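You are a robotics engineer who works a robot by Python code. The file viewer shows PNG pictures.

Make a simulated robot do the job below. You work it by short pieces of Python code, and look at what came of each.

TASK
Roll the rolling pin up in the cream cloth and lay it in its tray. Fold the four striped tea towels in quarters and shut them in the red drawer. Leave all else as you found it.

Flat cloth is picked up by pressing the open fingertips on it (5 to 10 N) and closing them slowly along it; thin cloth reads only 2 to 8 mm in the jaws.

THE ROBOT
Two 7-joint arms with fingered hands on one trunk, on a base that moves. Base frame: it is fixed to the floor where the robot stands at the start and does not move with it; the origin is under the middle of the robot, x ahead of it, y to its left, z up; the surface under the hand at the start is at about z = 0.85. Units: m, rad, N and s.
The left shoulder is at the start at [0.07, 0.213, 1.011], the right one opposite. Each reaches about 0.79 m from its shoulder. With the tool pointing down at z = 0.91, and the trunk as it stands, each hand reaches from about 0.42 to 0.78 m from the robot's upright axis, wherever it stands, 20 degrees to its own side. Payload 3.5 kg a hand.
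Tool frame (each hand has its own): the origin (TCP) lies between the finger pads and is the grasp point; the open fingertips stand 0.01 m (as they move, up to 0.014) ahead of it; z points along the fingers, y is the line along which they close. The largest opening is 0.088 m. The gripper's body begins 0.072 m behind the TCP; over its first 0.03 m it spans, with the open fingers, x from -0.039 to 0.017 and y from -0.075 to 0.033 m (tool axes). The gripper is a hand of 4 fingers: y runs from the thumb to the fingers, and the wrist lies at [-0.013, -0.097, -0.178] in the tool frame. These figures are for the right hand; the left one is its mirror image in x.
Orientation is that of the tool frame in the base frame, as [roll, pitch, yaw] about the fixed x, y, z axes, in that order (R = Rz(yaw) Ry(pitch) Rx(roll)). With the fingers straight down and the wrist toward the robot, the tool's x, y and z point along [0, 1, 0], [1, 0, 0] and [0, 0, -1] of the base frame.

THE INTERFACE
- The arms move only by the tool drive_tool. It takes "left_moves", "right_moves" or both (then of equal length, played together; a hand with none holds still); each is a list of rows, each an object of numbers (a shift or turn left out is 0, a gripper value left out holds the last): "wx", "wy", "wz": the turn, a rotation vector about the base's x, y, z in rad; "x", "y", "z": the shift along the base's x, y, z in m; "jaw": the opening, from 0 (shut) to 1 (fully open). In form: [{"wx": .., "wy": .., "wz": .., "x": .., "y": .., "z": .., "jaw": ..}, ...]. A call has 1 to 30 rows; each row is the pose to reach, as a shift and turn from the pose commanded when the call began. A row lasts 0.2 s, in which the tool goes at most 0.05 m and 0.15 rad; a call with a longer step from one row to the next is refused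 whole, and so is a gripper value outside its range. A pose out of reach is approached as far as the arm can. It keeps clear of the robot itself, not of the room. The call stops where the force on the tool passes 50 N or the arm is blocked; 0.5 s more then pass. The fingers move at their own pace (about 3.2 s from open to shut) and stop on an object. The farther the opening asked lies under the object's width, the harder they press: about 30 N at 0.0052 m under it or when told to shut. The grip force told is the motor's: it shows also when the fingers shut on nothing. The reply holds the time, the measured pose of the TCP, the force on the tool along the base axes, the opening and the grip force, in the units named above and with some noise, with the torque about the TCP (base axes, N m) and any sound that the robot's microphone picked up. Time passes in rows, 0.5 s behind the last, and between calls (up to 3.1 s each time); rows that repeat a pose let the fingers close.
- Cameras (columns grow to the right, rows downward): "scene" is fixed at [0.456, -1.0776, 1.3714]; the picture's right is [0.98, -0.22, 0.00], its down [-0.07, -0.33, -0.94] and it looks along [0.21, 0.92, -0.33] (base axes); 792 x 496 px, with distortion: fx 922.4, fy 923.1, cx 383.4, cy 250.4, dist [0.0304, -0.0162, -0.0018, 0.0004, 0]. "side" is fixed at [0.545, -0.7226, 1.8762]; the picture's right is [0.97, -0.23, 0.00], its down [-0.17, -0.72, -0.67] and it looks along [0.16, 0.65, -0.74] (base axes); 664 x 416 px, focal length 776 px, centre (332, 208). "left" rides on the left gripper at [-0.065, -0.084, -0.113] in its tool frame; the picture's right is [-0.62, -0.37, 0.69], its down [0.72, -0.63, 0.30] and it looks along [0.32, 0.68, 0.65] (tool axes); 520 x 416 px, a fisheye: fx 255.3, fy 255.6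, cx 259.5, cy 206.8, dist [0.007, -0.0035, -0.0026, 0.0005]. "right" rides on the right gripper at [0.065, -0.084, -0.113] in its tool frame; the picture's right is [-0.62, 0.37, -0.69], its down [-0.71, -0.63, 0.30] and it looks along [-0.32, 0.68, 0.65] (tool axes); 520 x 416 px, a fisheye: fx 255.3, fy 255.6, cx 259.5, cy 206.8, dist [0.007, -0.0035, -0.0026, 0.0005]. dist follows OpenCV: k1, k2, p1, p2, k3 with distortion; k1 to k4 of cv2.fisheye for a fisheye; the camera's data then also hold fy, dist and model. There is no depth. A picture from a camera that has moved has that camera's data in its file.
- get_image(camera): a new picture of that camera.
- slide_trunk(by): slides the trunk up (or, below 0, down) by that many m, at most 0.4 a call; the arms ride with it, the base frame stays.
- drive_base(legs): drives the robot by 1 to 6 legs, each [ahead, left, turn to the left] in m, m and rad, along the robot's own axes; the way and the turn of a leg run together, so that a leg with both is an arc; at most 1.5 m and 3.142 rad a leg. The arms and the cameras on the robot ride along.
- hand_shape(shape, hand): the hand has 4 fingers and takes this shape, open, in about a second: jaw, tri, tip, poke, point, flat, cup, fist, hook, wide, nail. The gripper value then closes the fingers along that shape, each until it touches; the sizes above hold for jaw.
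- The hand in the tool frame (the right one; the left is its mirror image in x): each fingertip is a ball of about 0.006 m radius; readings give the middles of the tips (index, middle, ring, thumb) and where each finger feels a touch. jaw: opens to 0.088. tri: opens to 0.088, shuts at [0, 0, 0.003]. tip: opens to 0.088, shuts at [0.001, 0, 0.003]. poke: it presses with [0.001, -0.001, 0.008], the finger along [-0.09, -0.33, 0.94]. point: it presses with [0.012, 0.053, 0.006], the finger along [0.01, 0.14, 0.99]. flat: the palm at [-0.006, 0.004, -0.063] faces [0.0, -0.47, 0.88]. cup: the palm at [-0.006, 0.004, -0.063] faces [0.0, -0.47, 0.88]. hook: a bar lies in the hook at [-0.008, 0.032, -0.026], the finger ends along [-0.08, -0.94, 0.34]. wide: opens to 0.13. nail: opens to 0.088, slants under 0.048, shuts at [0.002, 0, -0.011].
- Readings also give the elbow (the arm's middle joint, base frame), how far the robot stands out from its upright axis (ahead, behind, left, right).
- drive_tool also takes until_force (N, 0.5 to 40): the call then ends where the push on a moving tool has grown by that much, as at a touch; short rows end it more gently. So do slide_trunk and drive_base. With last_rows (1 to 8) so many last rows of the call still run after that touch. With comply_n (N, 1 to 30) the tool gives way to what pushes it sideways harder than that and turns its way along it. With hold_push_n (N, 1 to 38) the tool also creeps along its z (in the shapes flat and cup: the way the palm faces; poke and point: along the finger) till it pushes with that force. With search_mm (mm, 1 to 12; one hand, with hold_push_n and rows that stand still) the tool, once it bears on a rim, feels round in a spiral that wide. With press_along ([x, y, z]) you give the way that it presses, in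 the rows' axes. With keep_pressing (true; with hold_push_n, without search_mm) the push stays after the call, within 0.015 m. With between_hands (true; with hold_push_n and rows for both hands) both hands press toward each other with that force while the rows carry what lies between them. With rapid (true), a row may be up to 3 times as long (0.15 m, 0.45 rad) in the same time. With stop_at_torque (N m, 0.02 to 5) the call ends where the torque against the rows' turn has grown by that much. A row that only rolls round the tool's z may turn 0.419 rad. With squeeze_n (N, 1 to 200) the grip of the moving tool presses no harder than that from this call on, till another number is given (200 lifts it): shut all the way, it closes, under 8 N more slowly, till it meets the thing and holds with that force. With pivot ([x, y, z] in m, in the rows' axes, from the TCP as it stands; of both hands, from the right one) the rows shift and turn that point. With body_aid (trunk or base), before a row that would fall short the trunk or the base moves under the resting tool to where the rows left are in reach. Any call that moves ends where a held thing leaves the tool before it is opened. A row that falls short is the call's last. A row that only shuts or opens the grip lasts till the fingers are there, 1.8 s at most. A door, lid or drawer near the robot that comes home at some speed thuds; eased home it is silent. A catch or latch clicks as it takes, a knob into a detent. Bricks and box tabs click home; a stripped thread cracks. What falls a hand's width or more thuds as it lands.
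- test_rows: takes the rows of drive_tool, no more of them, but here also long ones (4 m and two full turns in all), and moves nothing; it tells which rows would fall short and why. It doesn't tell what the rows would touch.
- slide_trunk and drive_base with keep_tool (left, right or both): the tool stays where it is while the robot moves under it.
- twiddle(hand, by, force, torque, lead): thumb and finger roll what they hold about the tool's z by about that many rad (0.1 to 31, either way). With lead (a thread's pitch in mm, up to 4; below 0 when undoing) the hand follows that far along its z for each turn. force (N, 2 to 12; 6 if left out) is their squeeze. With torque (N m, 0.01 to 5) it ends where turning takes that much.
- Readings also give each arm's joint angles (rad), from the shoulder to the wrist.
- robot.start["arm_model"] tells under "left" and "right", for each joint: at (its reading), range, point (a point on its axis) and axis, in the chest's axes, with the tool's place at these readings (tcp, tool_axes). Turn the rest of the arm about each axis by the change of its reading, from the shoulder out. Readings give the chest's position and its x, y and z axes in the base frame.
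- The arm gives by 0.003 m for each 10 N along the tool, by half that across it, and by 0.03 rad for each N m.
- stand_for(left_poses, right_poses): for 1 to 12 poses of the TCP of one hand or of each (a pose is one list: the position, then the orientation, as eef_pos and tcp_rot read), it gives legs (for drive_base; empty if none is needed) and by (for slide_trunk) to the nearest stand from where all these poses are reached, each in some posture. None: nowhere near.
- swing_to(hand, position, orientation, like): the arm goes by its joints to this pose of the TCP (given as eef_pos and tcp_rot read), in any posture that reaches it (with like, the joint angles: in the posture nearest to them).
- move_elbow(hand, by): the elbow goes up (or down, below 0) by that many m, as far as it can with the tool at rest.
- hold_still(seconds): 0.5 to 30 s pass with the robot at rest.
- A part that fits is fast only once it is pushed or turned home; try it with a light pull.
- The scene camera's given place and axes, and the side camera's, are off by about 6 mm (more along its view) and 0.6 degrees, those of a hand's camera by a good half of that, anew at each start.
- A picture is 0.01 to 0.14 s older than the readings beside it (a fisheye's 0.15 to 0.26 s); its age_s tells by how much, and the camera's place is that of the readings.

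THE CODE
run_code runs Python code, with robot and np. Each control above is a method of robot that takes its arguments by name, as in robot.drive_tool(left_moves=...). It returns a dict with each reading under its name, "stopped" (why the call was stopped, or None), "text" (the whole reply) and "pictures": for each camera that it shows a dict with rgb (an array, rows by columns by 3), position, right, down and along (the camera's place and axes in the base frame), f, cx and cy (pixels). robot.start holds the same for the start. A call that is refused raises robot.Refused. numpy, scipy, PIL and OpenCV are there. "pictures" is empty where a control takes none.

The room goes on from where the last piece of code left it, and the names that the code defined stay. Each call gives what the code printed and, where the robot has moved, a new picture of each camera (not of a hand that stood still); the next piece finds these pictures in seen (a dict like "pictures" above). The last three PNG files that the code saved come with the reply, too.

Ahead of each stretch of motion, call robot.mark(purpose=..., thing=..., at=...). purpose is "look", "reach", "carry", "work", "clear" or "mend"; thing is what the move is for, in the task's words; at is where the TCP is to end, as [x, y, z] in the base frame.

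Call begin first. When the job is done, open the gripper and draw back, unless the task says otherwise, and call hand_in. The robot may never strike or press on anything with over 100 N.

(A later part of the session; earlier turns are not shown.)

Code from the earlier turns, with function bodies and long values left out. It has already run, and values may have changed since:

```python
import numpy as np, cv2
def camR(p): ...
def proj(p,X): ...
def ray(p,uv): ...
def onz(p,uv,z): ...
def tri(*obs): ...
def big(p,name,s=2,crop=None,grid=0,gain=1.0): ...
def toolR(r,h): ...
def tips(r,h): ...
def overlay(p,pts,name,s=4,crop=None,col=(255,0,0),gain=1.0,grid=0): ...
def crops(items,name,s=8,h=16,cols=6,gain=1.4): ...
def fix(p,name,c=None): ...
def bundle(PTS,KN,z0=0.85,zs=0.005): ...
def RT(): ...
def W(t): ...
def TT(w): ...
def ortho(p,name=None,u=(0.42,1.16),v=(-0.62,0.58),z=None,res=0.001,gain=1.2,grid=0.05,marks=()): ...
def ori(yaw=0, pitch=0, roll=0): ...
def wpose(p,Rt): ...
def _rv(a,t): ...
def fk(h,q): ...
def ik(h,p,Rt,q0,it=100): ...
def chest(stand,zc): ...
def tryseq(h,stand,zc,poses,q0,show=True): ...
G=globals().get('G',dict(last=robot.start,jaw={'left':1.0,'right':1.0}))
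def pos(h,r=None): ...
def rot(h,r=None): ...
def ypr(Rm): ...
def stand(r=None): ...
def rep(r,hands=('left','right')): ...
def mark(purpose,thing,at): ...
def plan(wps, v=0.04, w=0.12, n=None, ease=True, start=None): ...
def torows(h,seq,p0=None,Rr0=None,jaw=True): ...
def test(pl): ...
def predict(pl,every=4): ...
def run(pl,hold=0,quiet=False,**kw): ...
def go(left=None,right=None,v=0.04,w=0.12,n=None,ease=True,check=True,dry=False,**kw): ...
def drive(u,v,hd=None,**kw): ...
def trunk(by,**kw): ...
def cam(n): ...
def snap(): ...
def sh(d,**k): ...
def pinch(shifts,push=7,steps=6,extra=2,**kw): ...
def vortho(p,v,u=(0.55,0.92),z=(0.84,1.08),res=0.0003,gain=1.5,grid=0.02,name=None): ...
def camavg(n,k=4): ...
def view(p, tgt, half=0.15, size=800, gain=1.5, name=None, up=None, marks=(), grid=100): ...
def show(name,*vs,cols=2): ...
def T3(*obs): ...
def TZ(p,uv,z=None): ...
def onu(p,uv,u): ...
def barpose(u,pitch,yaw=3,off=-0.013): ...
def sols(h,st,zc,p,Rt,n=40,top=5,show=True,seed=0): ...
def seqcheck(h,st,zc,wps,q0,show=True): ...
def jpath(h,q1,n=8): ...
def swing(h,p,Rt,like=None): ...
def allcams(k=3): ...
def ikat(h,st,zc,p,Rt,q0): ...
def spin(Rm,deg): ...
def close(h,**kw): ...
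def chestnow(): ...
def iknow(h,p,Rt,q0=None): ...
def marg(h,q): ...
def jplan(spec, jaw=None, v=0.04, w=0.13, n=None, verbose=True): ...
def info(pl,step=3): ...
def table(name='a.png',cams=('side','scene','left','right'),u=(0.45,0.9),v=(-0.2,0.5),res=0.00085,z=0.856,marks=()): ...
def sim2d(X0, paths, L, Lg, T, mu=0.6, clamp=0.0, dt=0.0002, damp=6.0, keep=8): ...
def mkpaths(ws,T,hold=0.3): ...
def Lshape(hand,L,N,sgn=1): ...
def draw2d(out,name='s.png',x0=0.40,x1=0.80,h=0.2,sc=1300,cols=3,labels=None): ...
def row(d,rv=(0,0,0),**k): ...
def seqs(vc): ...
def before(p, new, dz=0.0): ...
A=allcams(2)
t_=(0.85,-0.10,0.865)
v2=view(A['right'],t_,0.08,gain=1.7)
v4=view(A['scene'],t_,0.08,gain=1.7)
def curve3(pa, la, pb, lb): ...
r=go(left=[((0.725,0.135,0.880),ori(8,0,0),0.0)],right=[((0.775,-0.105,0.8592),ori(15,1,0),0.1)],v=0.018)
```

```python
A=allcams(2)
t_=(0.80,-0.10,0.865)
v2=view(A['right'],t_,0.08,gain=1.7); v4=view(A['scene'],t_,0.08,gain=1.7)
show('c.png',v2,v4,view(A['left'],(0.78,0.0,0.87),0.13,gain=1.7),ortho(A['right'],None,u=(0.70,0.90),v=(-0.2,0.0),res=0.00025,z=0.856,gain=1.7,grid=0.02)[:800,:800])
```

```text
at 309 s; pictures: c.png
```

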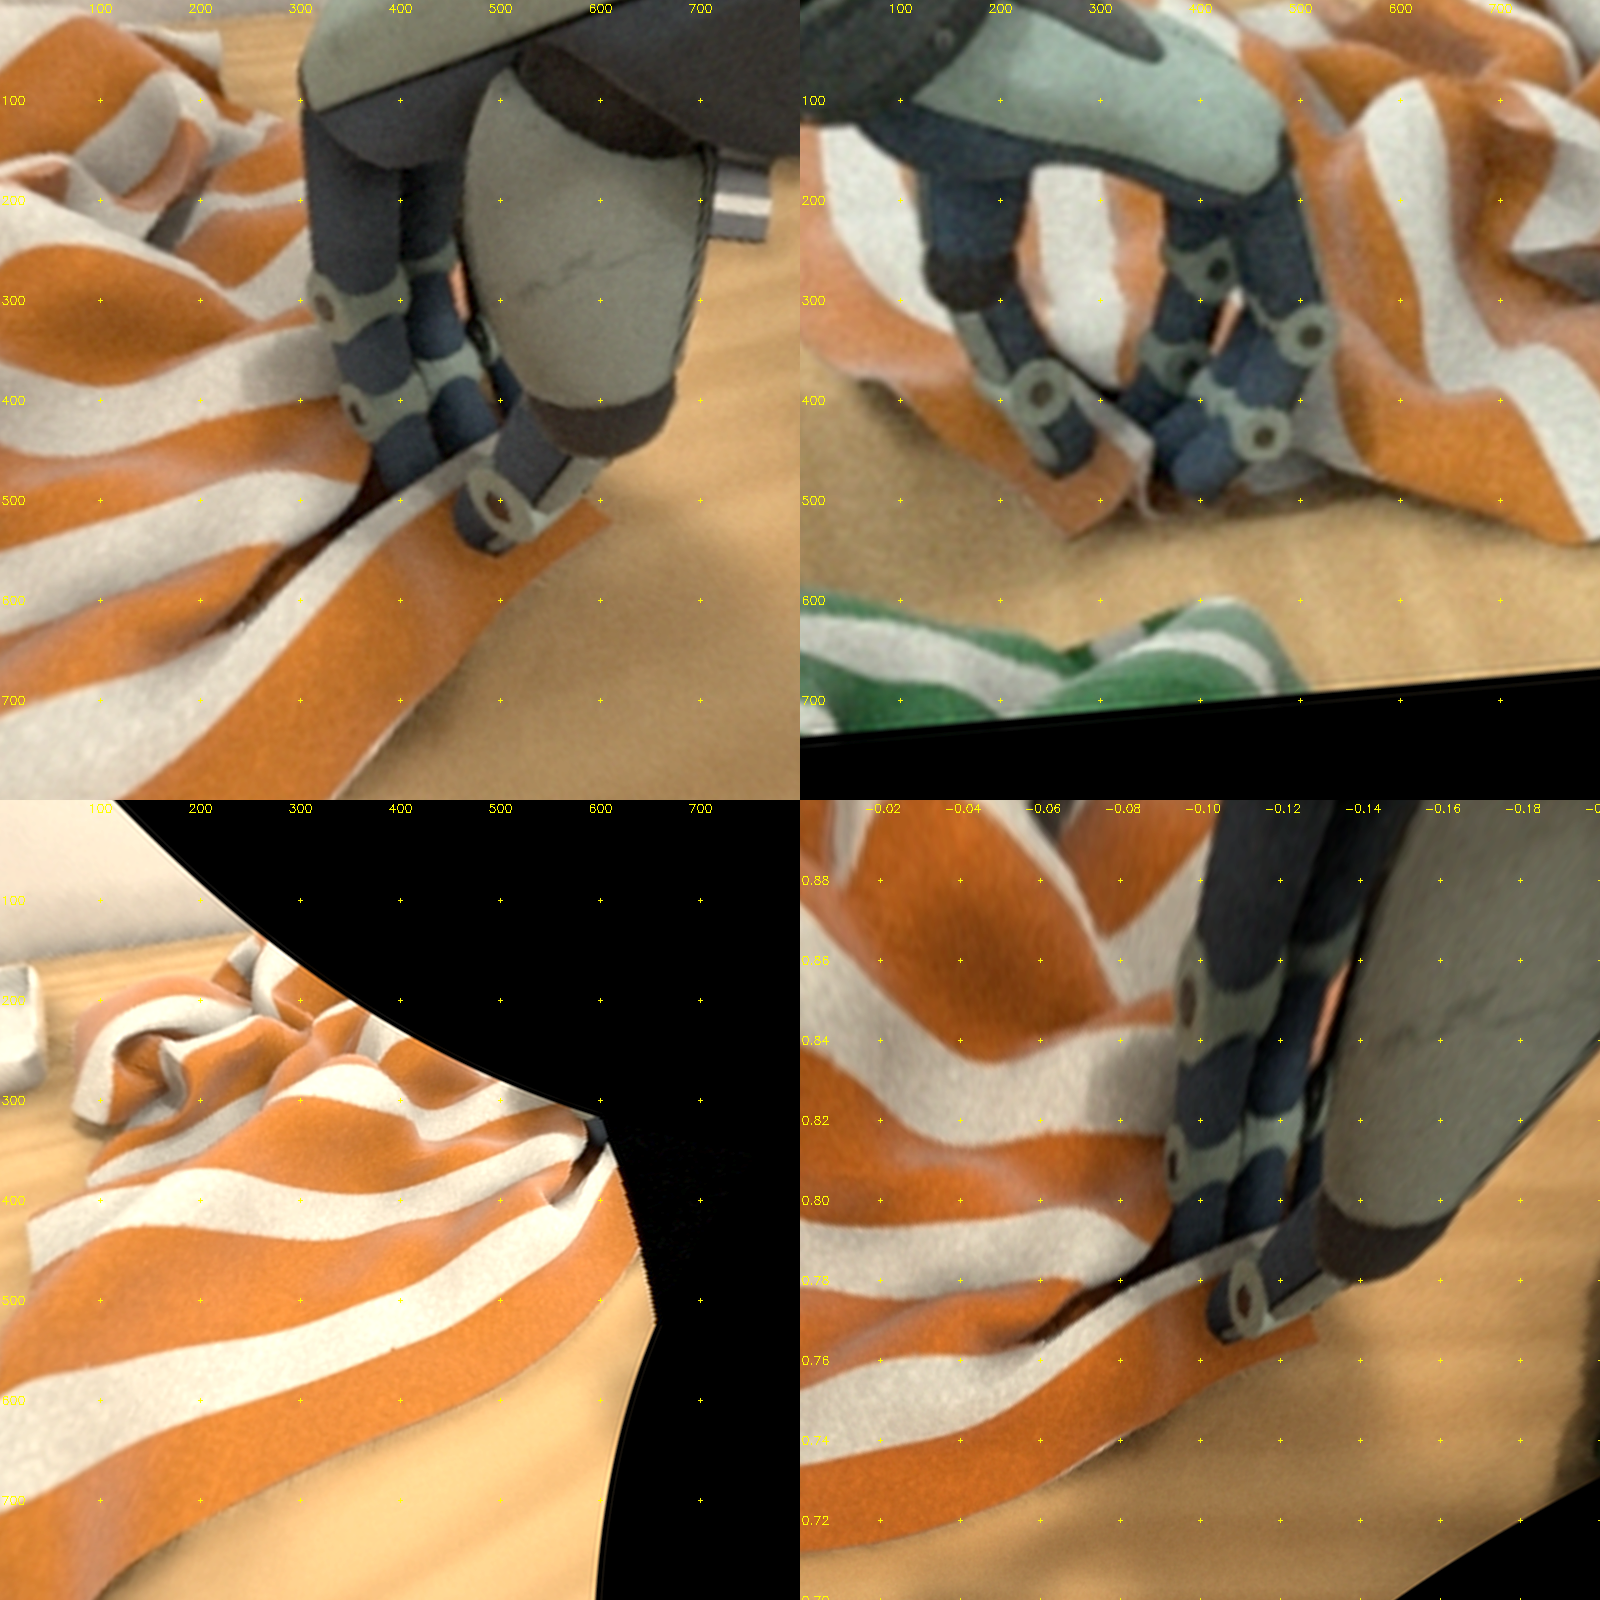

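```python
mark('reach','orange striped tea towel',(0.779,-0.105,0.862))
rows=[sh((0.003,0,0.002),jaw=0.06),sh((0.003,0,0.002),jaw=0.0),sh((0.003,0,0.002),jaw=0.0),sh((0.003,0,0.002),jaw=0.0)]
r=robot.drive_tool(right_moves=rows); G['jaw']['right']=0.0; rep(r,['right'])
mark('carry','orange striped tea towel',(0.78,-0.10,0.95))
r=go(left=[((0.745,0.15,0.96),ori(5,5,0),0.0)],right=[((0.775,-0.102,0.90),ori(10,3,0),0.0),((0.768,-0.10,0.955),ori(7,5,0),0.0)],v=0.025)
```

```text
t=310.8 stopped: None | stand [ 0.15  -0.106  7.99 ] zc 1.153
   * left_mean force : [0.28, -0.73, 0.01]
   * right_mean force : [-0.34, 0.63, 12.27]
   * right joints allow a turn about the tool's z of : [1.047, -1.571]
   right [ 0.7791 -0.1037  0.8618] ypr [14.8  1.2  0.3] w 0.004 g 30.0 F [-0.6  0.6 12.6] elb [ 0.54 -0.33  1.19] q [ 1.75  0.29  1.02  1.38  0.74  0.29 -0.6 ]
t=312.8 stopped: None | stand [ 0.15  -0.106  7.99 ] zc 1.152
   * left joints allow a turn about the tool's z of : [1.745, -1.396]
   * right joints allow a turn about the tool's z of : [1.047, -2.094]
   left [0.7459 0.1509 0.959 ] ypr [ 5.2  4.8 -0.1] w 0.0026 g 29.6 F [-0.1 -0.7 -0.3] elb [0.41 0.2  1.32] q [ 2.29  0.24  0.38  1.64  0.34  0.07 -0.26]
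   right [ 0.7666 -0.1013  0.9468] ypr [ 7.1  4.2 -0.7] w 0.002 g 30.2 F [-0.8  0.9 -0.5] elb [ 0.53 -0.33  1.25] q [ 1.94  0.28  1.1   1.52  1.    0.32 -0.33]
at 313 s; pictures: scene, right, left, side
```

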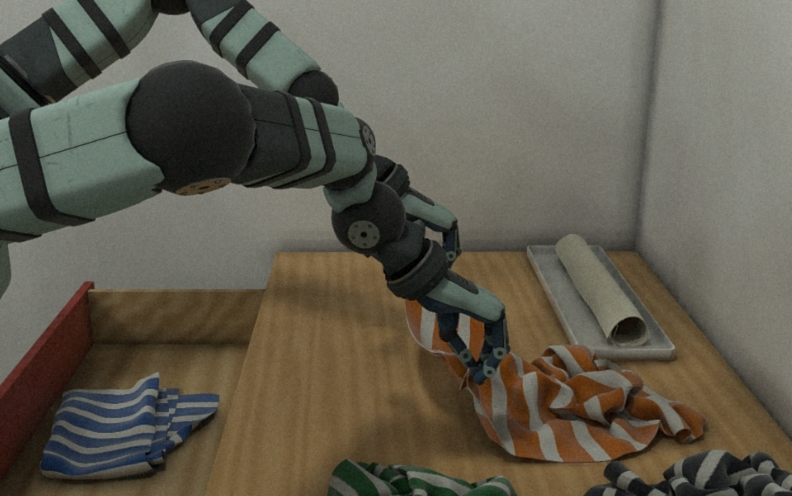

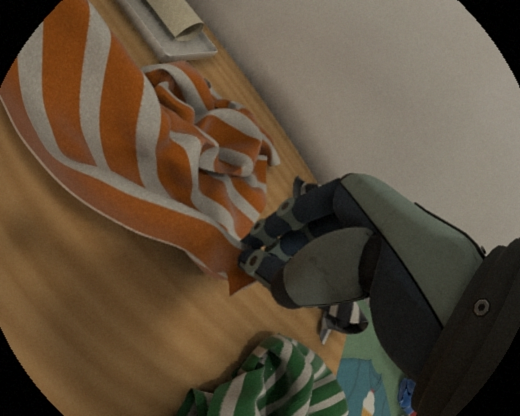

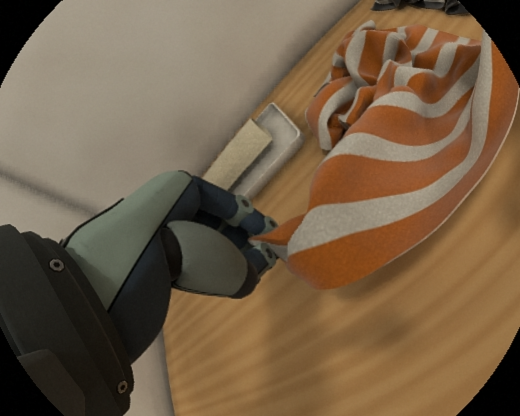

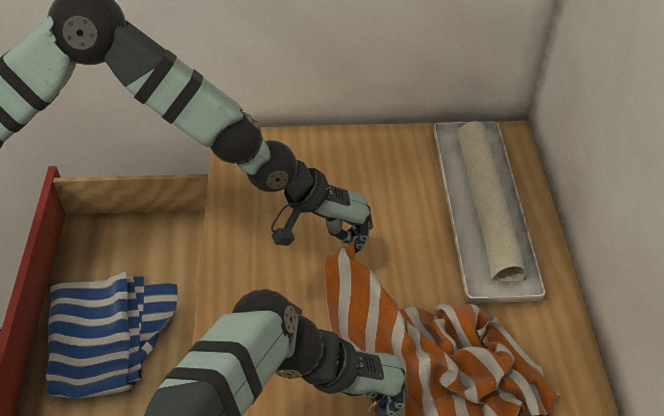

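```python
A=allcams(2)
tl=pos('left'); tr=pos('right')
show('c.png',view(A['left'],tl-[0,0.03,0.02],0.09,gain=1.7),view(A['right'],tr+[0,0.03,-0.02],0.09,gain=1.7),view(A['side'],tl-[0,0.03,0.02],0.09,gain=1.7),view(A['scene'],tr-[0,0,0.02],0.08,gain=1.6))
```

```text
at 314 s; pictures: c.png
```

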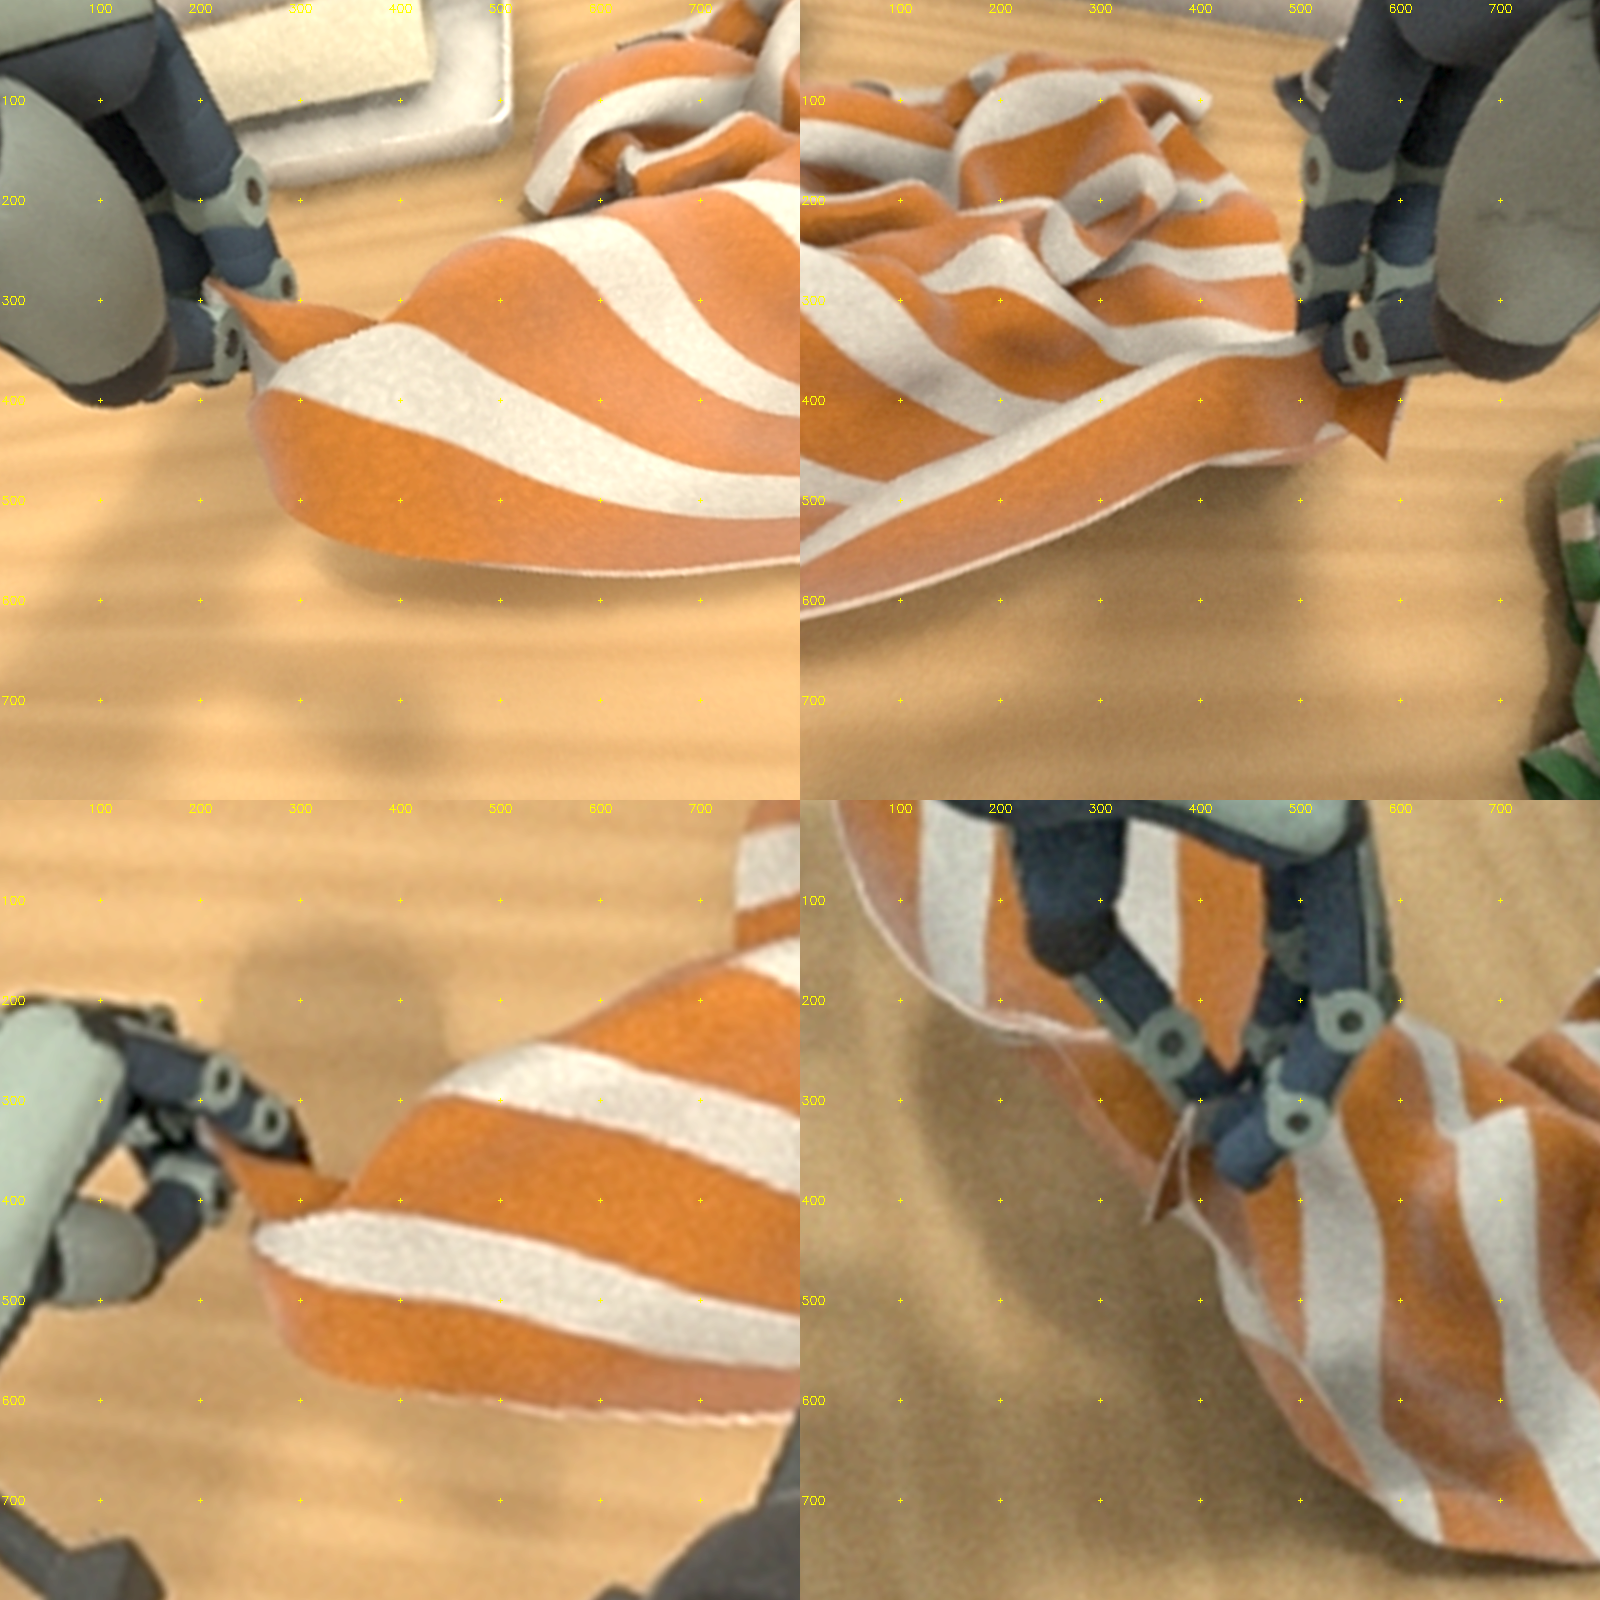

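```python
wl=[((0.77,0.170,1.10),ori(2,15,0),0.0),((0.805,0.180,1.25),ori(0,28,0),0.0),((0.815,0.183,1.33),ori(0,35,0),0.0)]
wr=[((0.78,-0.100,1.10),ori(3,15,0),0.0),((0.805,-0.097,1.26),ori(0,28,0),0.0),((0.815,-0.096,1.342),ori(0,35,0),0.0)]
pl=go(left=wl,right=wr,v=0.035,dry=True)
P=[(0.80,1.29,33),(0.73,1.255,26),(0.64,1.175,12),(0.56,1.09,-2),(0.505,1.025,-12),(0.58,0.985,-10),(0.66,0.915,-10),(0.725,0.88,-12)]
pl2=go(left=wl+[((u_,0.185,z_),ori(0,p_,0),0.0) for u_,z_,p_ in P],right=wr+[((u_,-0.10,z_+0.01),ori(0,p_,0),0.0) for u_,z_,p_ in P],v=0.045,dry=True)
```

```text
13 rows ['every row is in reach']
  predict left max err 0.0002 elbow max v 0.215 end [0.34 0.2  1.39] q [ 2.64  0.27  0.42  1.15  0.25 -0.27 -0.44]
  predict right max err 0.0002 elbow max v -0.277 end [ 0.44 -0.28  1.38] q [ 2.47  0.07  1.19  0.96  1.15  0.16 -0.57]
29 rows ['every row is in reach']
  predict left max err 0.0002 elbow max v 0.325 end [0.44 0.24 1.25] q [ 2.    0.37  0.56  1.35  0.52 -0.22 -0.61]
  predict right max err 0.0002 elbow max v -0.276 end [ 0.54 -0.29  1.23] q [ 1.9   0.16  0.98  1.4   1.02  0.02 -0.17]
at 314 s; pictures: scene, side
```

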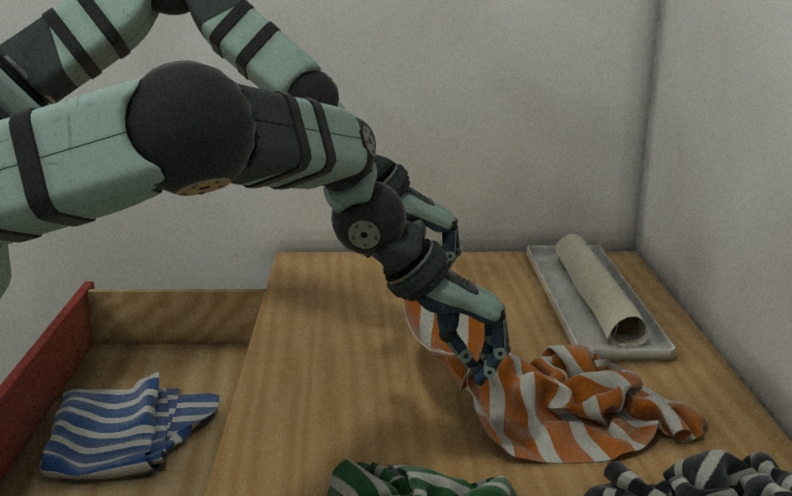

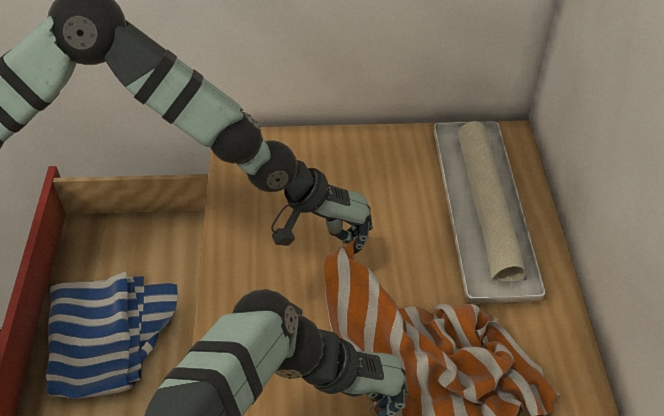

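```python
mark('carry','orange striped tea towel',(0.815,-0.096,1.342))
r=run(pl)
```

```text
t=317.8 stopped: None | stand [ 0.15  -0.106  7.99 ] zc 1.153
   * left joints allow a turn about the tool's z of : [0.873, -1.047]
   * right joints allow a turn about the tool's z of : [0.349, -1.396]
   left [0.8137 0.183  1.3306] ypr [-0.  35.   0.3] w 0.0 g 29.7 F [-0.  -0.4 -0.2] elb [0.34 0.2  1.4 ] q [ 2.66  0.26  0.39  1.17  0.23 -0.26 -0.42]
   right [ 0.8148 -0.0967  1.342 ] ypr [ 0.2 35.3 -0. ] w 0.0013 g 30.6 F [-0.9  1.  -0.3] elb [ 0.44 -0.28  1.38] q [ 2.47  0.09  1.2   1.    1.15  0.17 -0.56]
at 318 s; pictures: scene, right, left, side
```

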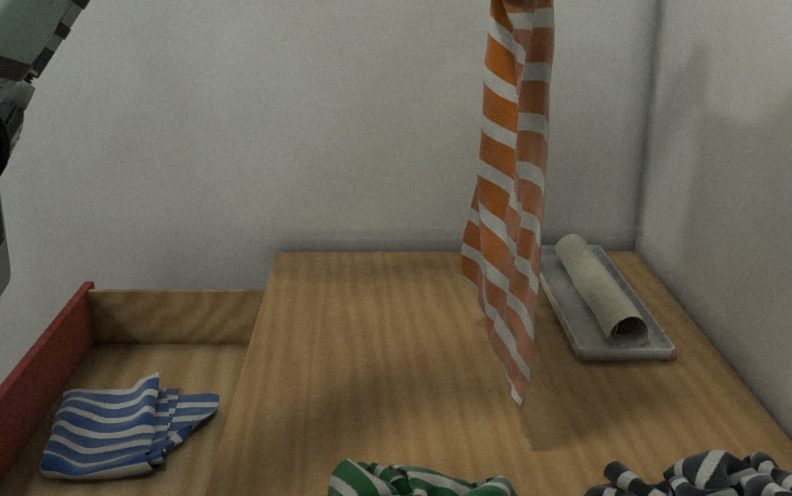

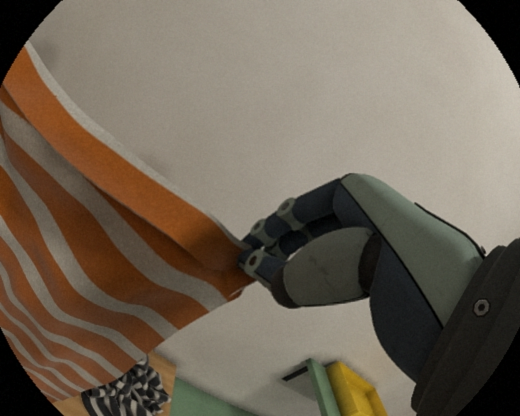

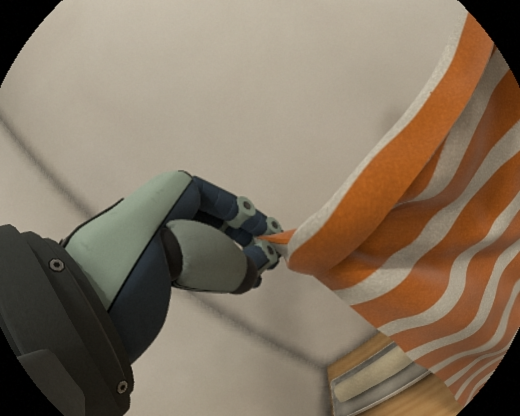

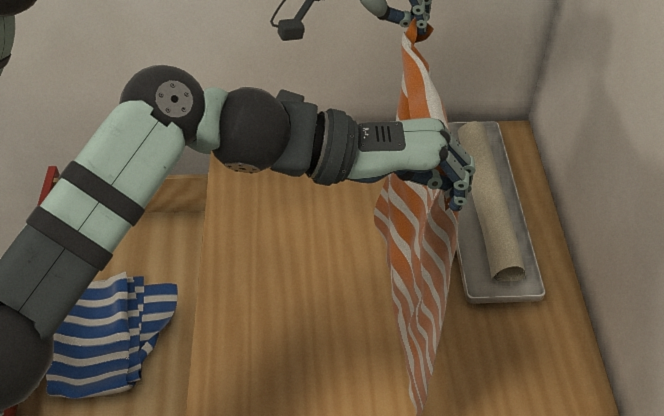

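```python
A=allcams(2)
t_=(0.82,0.04,1.10)
v1=view(A['left'],(0.82,0.05,1.2),0.2,gain=1.7); v2=view(A['right'],(0.82,0.03,1.2),0.2,gain=1.7); v3=view(A['scene'],(0.82,0.04,1.0),0.2,gain=1.6); v4=view(A['side'],(0.82,0.04,1.0),0.2,gain=1.6)
show('c.png',v1,v2,v3,v4)
```

```text
at 321 s; pictures: c.png
```

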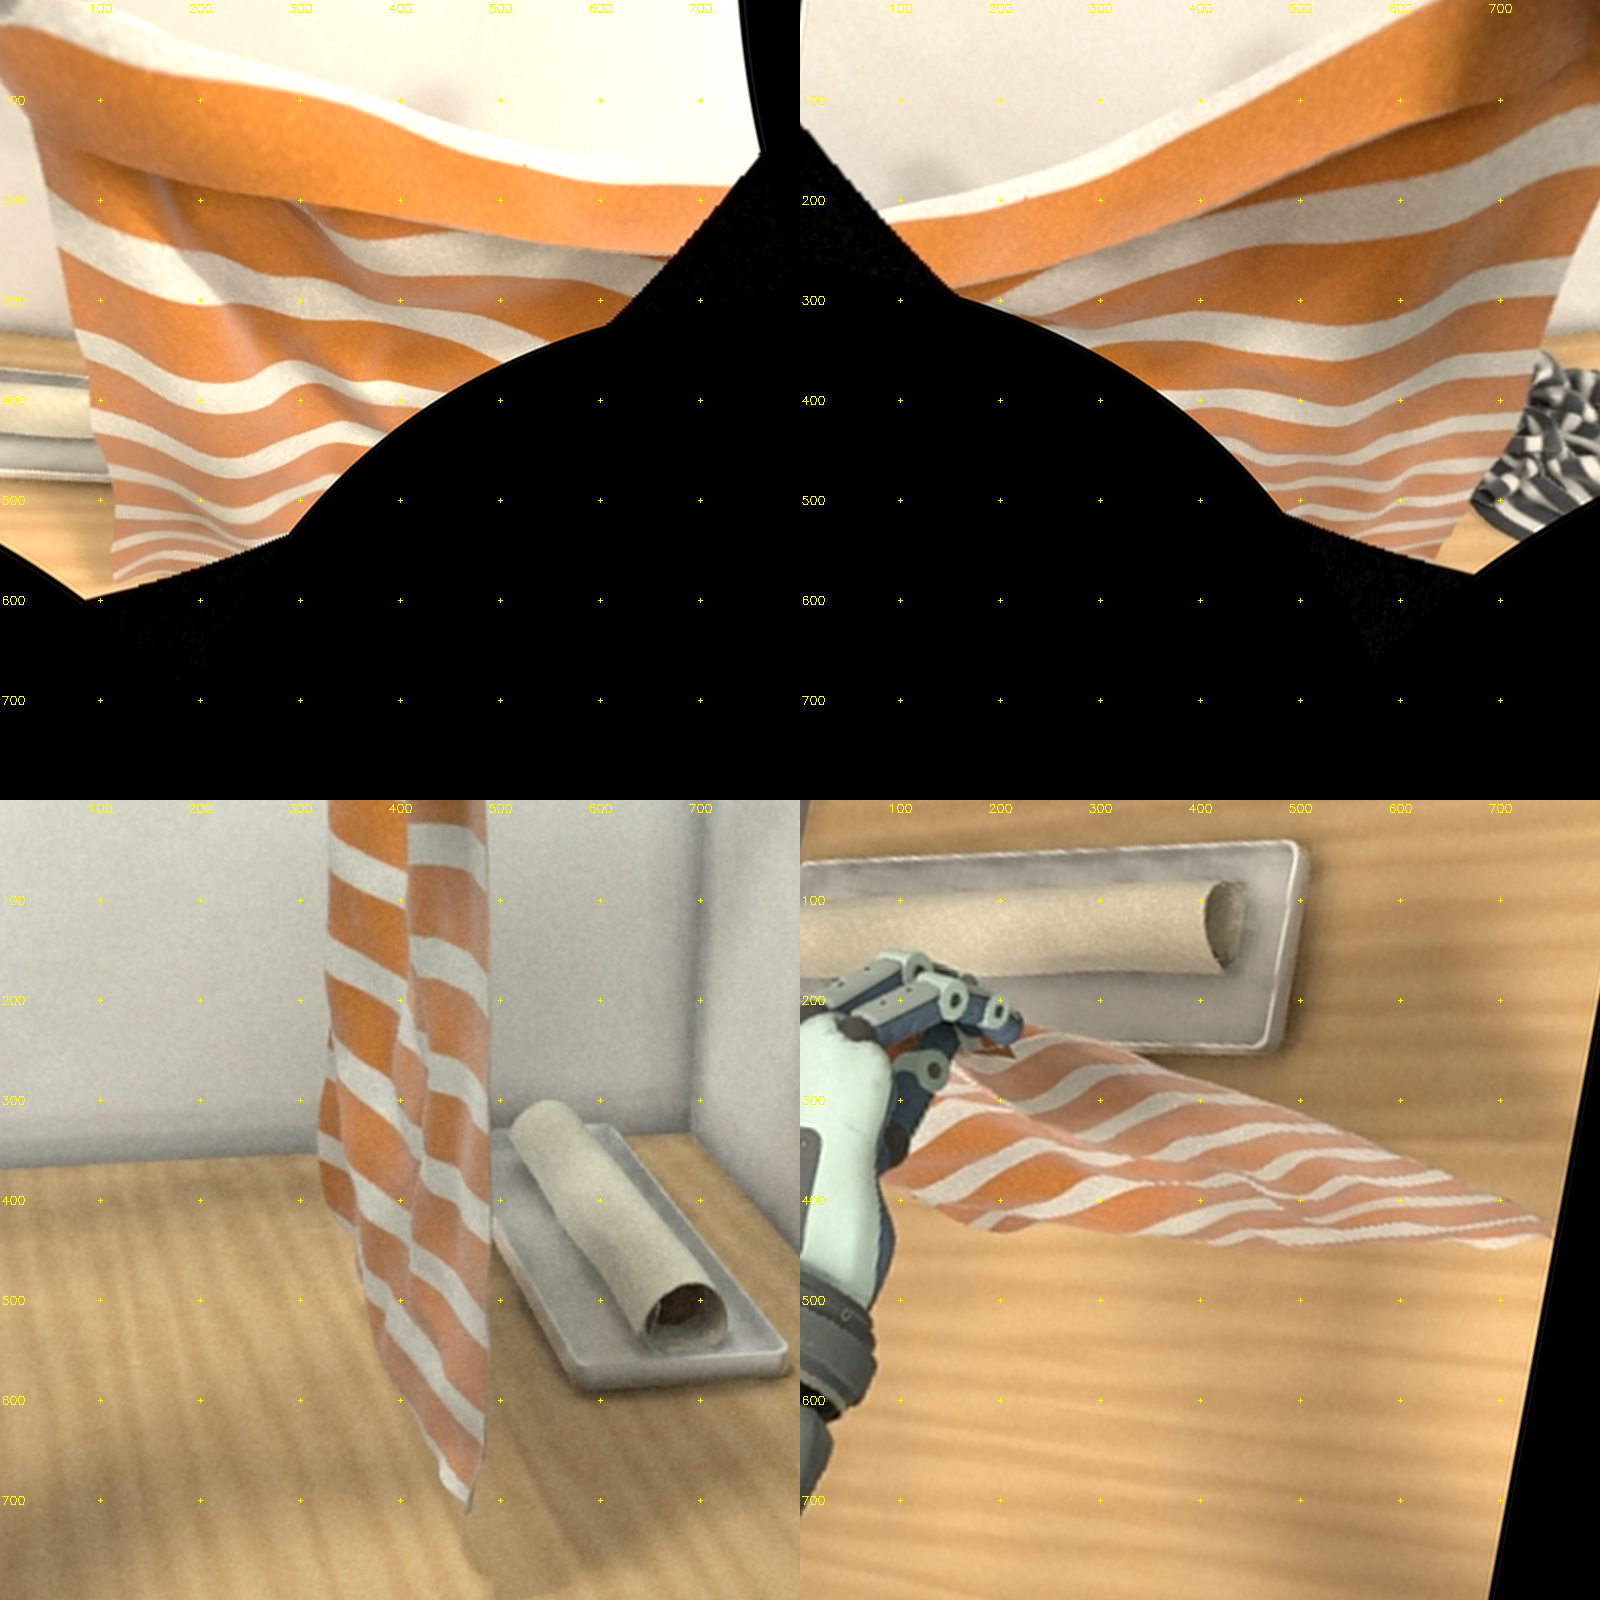

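```python
print('right bottom',T3((v3,(468,712)),(v4,(752,438))))
tl=pos('left'); tr=pos('right')
w1=view(A['left'],tl,0.05,gain=1.6); w2=view(A['right'],tr,0.05,gain=1.7); w3=view(A['side'],tl,0.06,gain=1.6,up=(0,0,1)); w4=view(A['side'],tr,0.06,gain=1.6,up=(0,0,1))
show('c.png',w1,w2,w3,w4)
print('edge mid',T3((v1,(525,165)),(v2,(226,199))))
```

```text
right bottom (array([ 0.8294, -0.1061,  0.9016]), [0.0009, 0.0009])
edge mid (array([0.8133, 0.051 , 1.323 ]), [0.0016, 0.0016])
at 321 s; pictures: c.png
```

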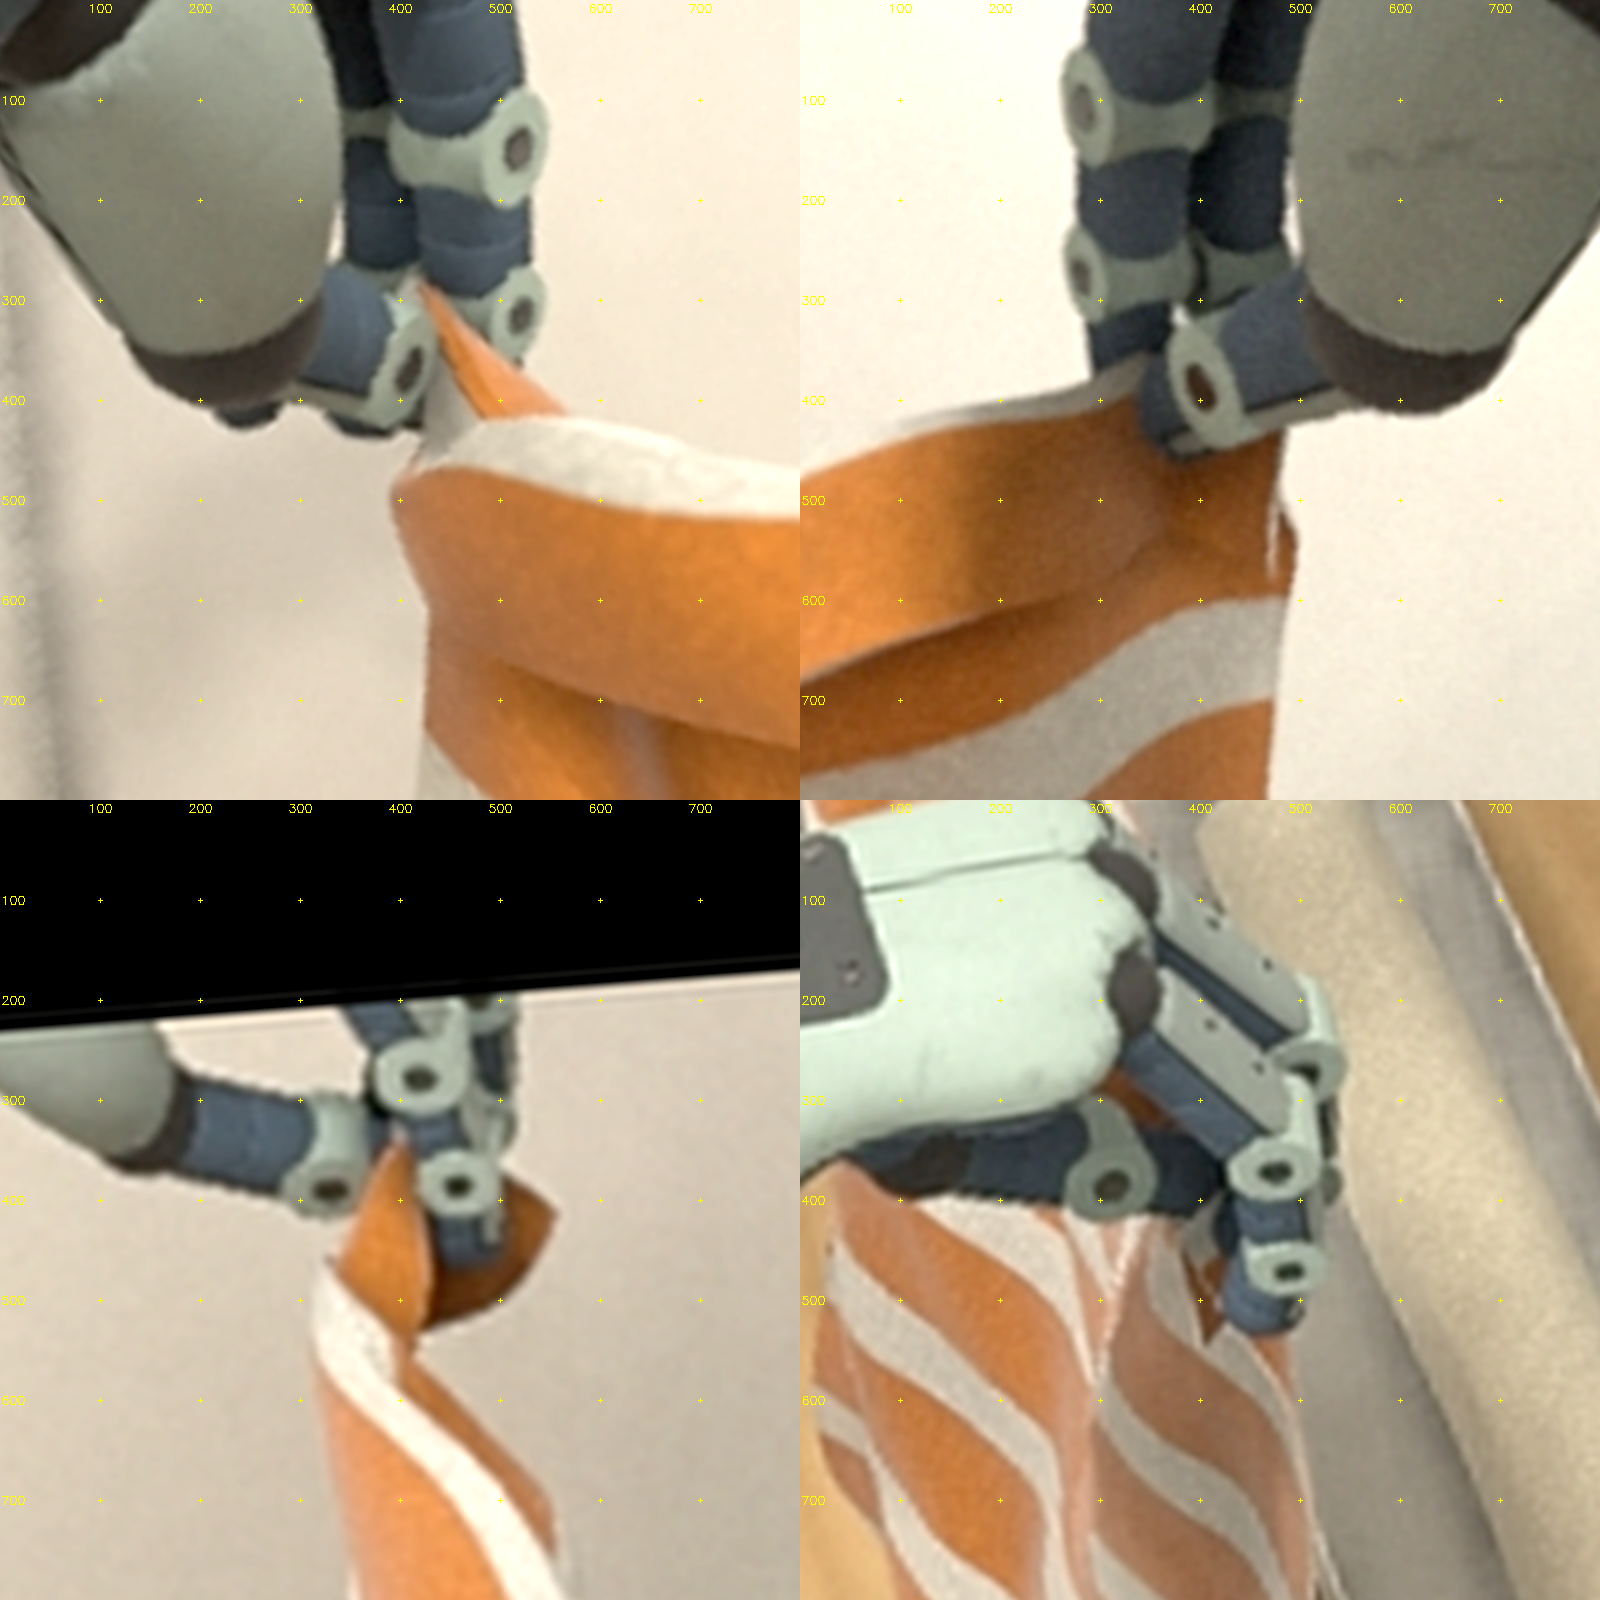

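```python
P=[(0.808,1.295,33),(0.778,1.276,30),(0.73,1.252,25),(0.655,1.18,13),(0.572,1.10,0),(0.505,1.028,-10)]
wl=[((u_,0.190,z_),ori(0,p_,0),0.0) for u_,z_,p_ in P]; wr=[((u_,-0.098,z_+0.01),ori(0,p_,0),0.0) for u_,z_,p_ in P]
mark('work','orange striped tea towel',(0.505,-0.098,1.038))
r=go(left=wl,right=wr,v=0.028)
```

```text
t=325.3 stopped: None | stand [ 0.15  -0.106  7.99 ] zc 1.153
   * left joints allow a turn about the tool's z of : [3.316, -2.793]
   * right joints allow a turn about the tool's z of : [1.047, -3.84]
   left [0.5066 0.1901 1.0281] ypr [ -0.1 -10.   -0.2] w 0.0 g 30.1 F [-0.3 -0.8  0.3] elb [0.24 0.35 1.31] q [ 2.77  0.97  0.7   2.35  1.08 -0.13 -0.46]
   right [ 0.5057 -0.0975  1.0381] ypr [ -0.3 -10.3  -0. ] w 0.0017 g 29.9 F [-1.1  0.7 -0.8] elb [ 0.43 -0.32  1.39] q [ 2.51  0.2   1.29  2.29  1.19 -0.26  0.62]
at 325 s; pictures: scene, right, left, side
```

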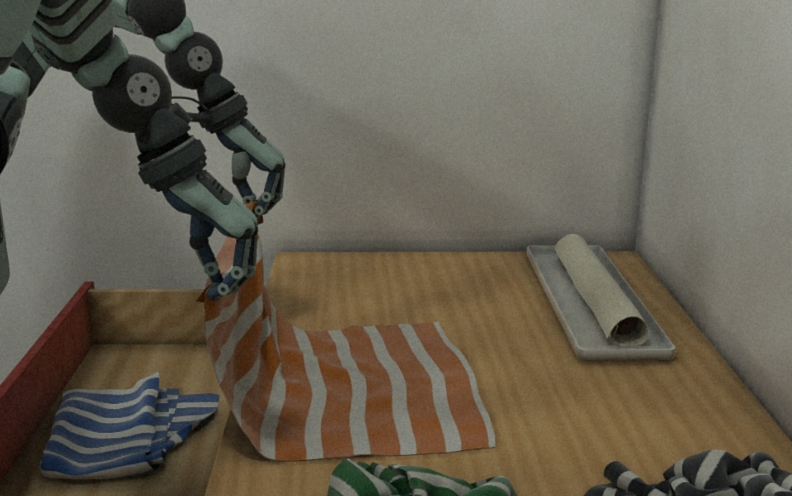

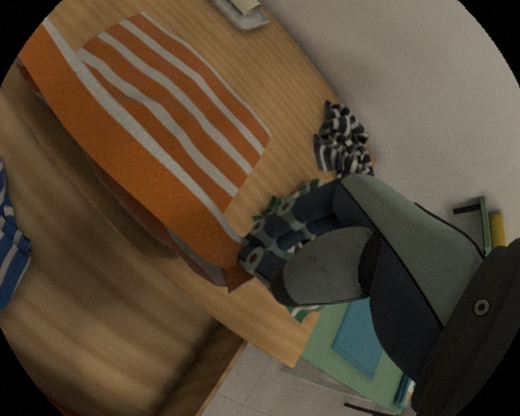

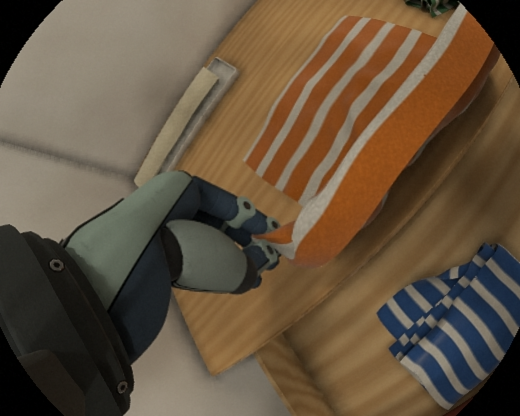

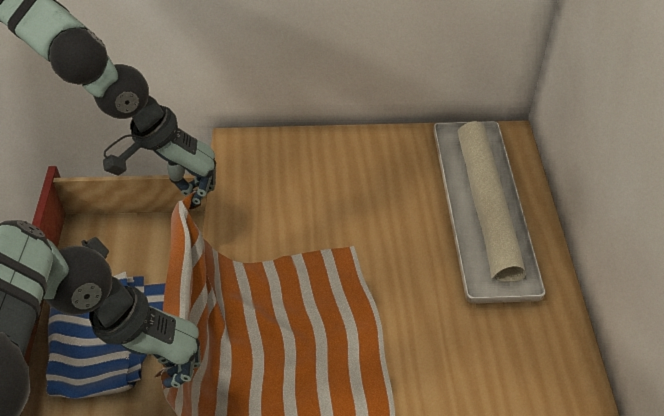

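```python
A=allcams(2)
table(u=(0.45,0.87),v=(-0.2,0.3),res=0.0007,z=0.855)
```

```text
at 325 s; pictures: a.png
```

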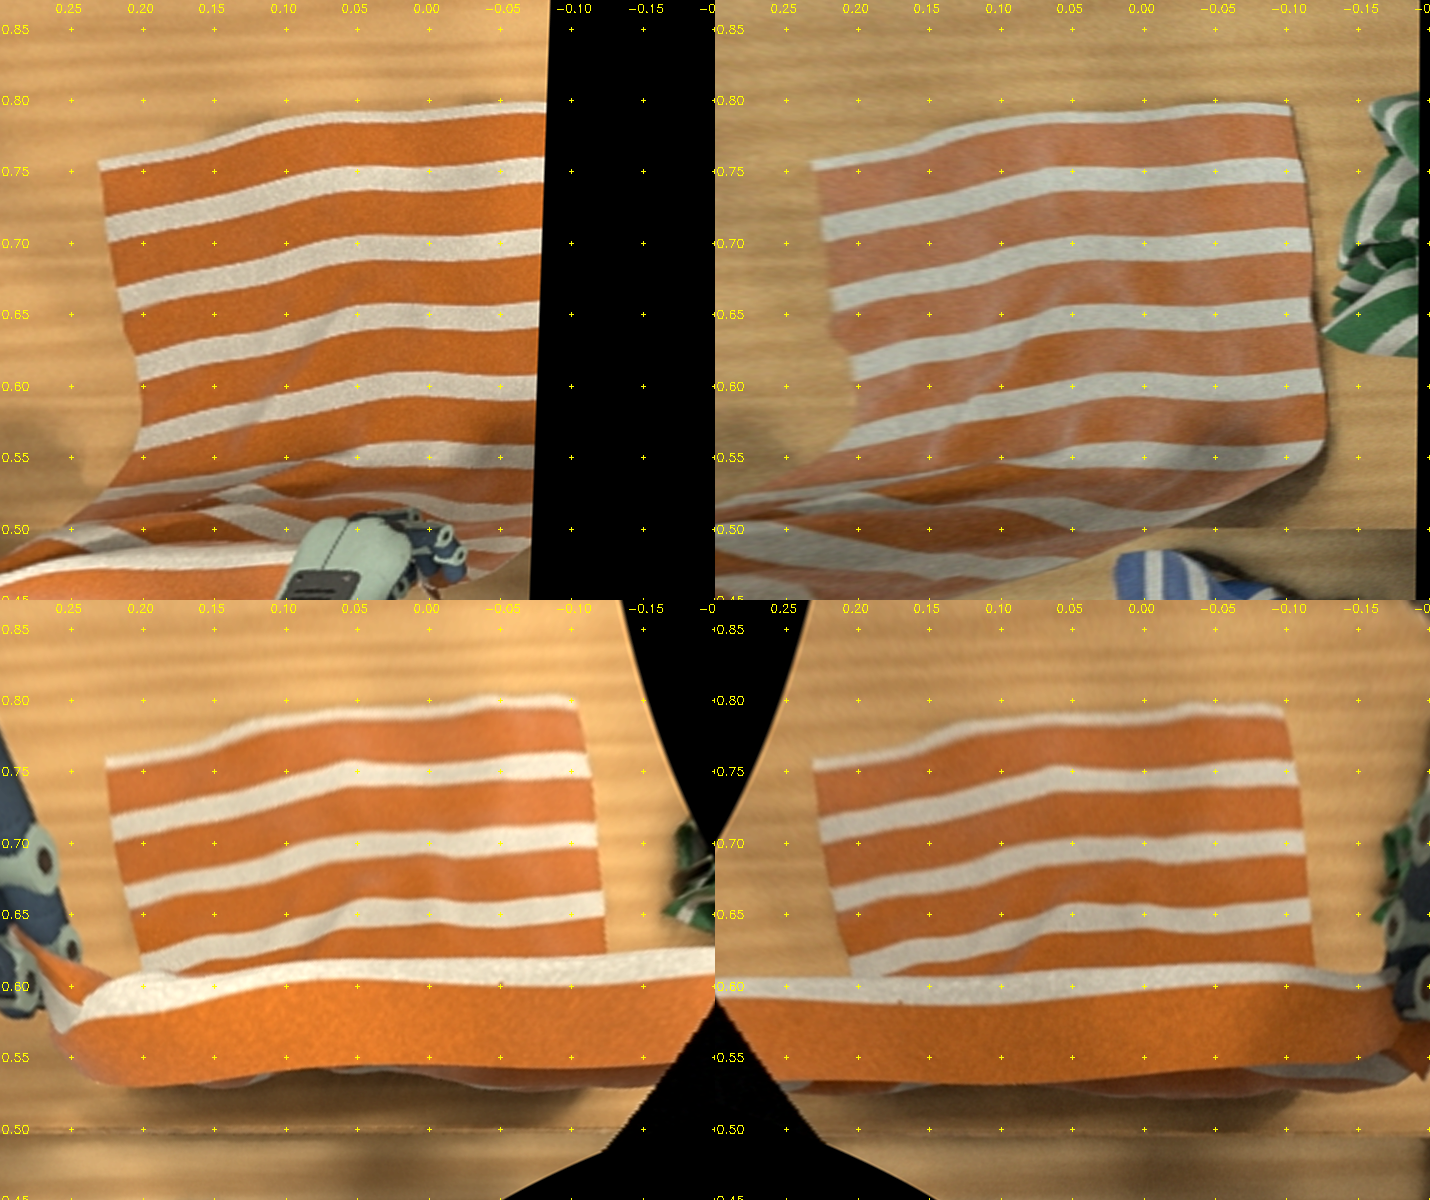

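```python
z0=0.863
wl=[((0.533,0.195,z0+0.148),ori(3,-11,0),0.0),((0.60,0.202,z0+0.082),ori(6,-14,0),0.0),((0.648,0.206,z0+0.042),ori(7,-18,0),0.0)]
wr=[((0.572,-0.098,z0+0.172),ori(3,-11,0),0.0),((0.66,-0.091,z0+0.092),ori(6,-14,0),0.0),((0.718,-0.085,z0+0.040),ori(7,-18,0),0.0)]
mark('work','orange striped tea towel',(0.755,-0.083,0.878))
r=go(left=wl,right=wr,v=0.025)
```

```text
t=328.2 stopped: None | stand [ 0.15  -0.106  7.99 ] zc 1.152
   * left joints allow a turn about the tool's z of : [1.92, -1.571]
   * right joints allow a turn about the tool's z of : [0.698, -1.745]
   left [0.6469 0.2051 0.9048] ypr [  7.  -17.8   0.1] w 0.0 g 30.5 F [-0.6 -0.7  0.1] elb [0.39 0.29 1.27] q [ 2.15  0.58  0.66  1.66  0.78 -0.14 -0.55]
   right [ 0.7182 -0.0853  0.903 ] ypr [  7.1 -17.5  -0.1] w 0.0017 g 29.9 F [-0.8  1.1 -0.6] elb [ 0.52 -0.27  1.25] q [ 1.99  0.08  0.86  1.35  0.89 -0.22 -0.24]
at 328 s; pictures: scene, right, left, side
```

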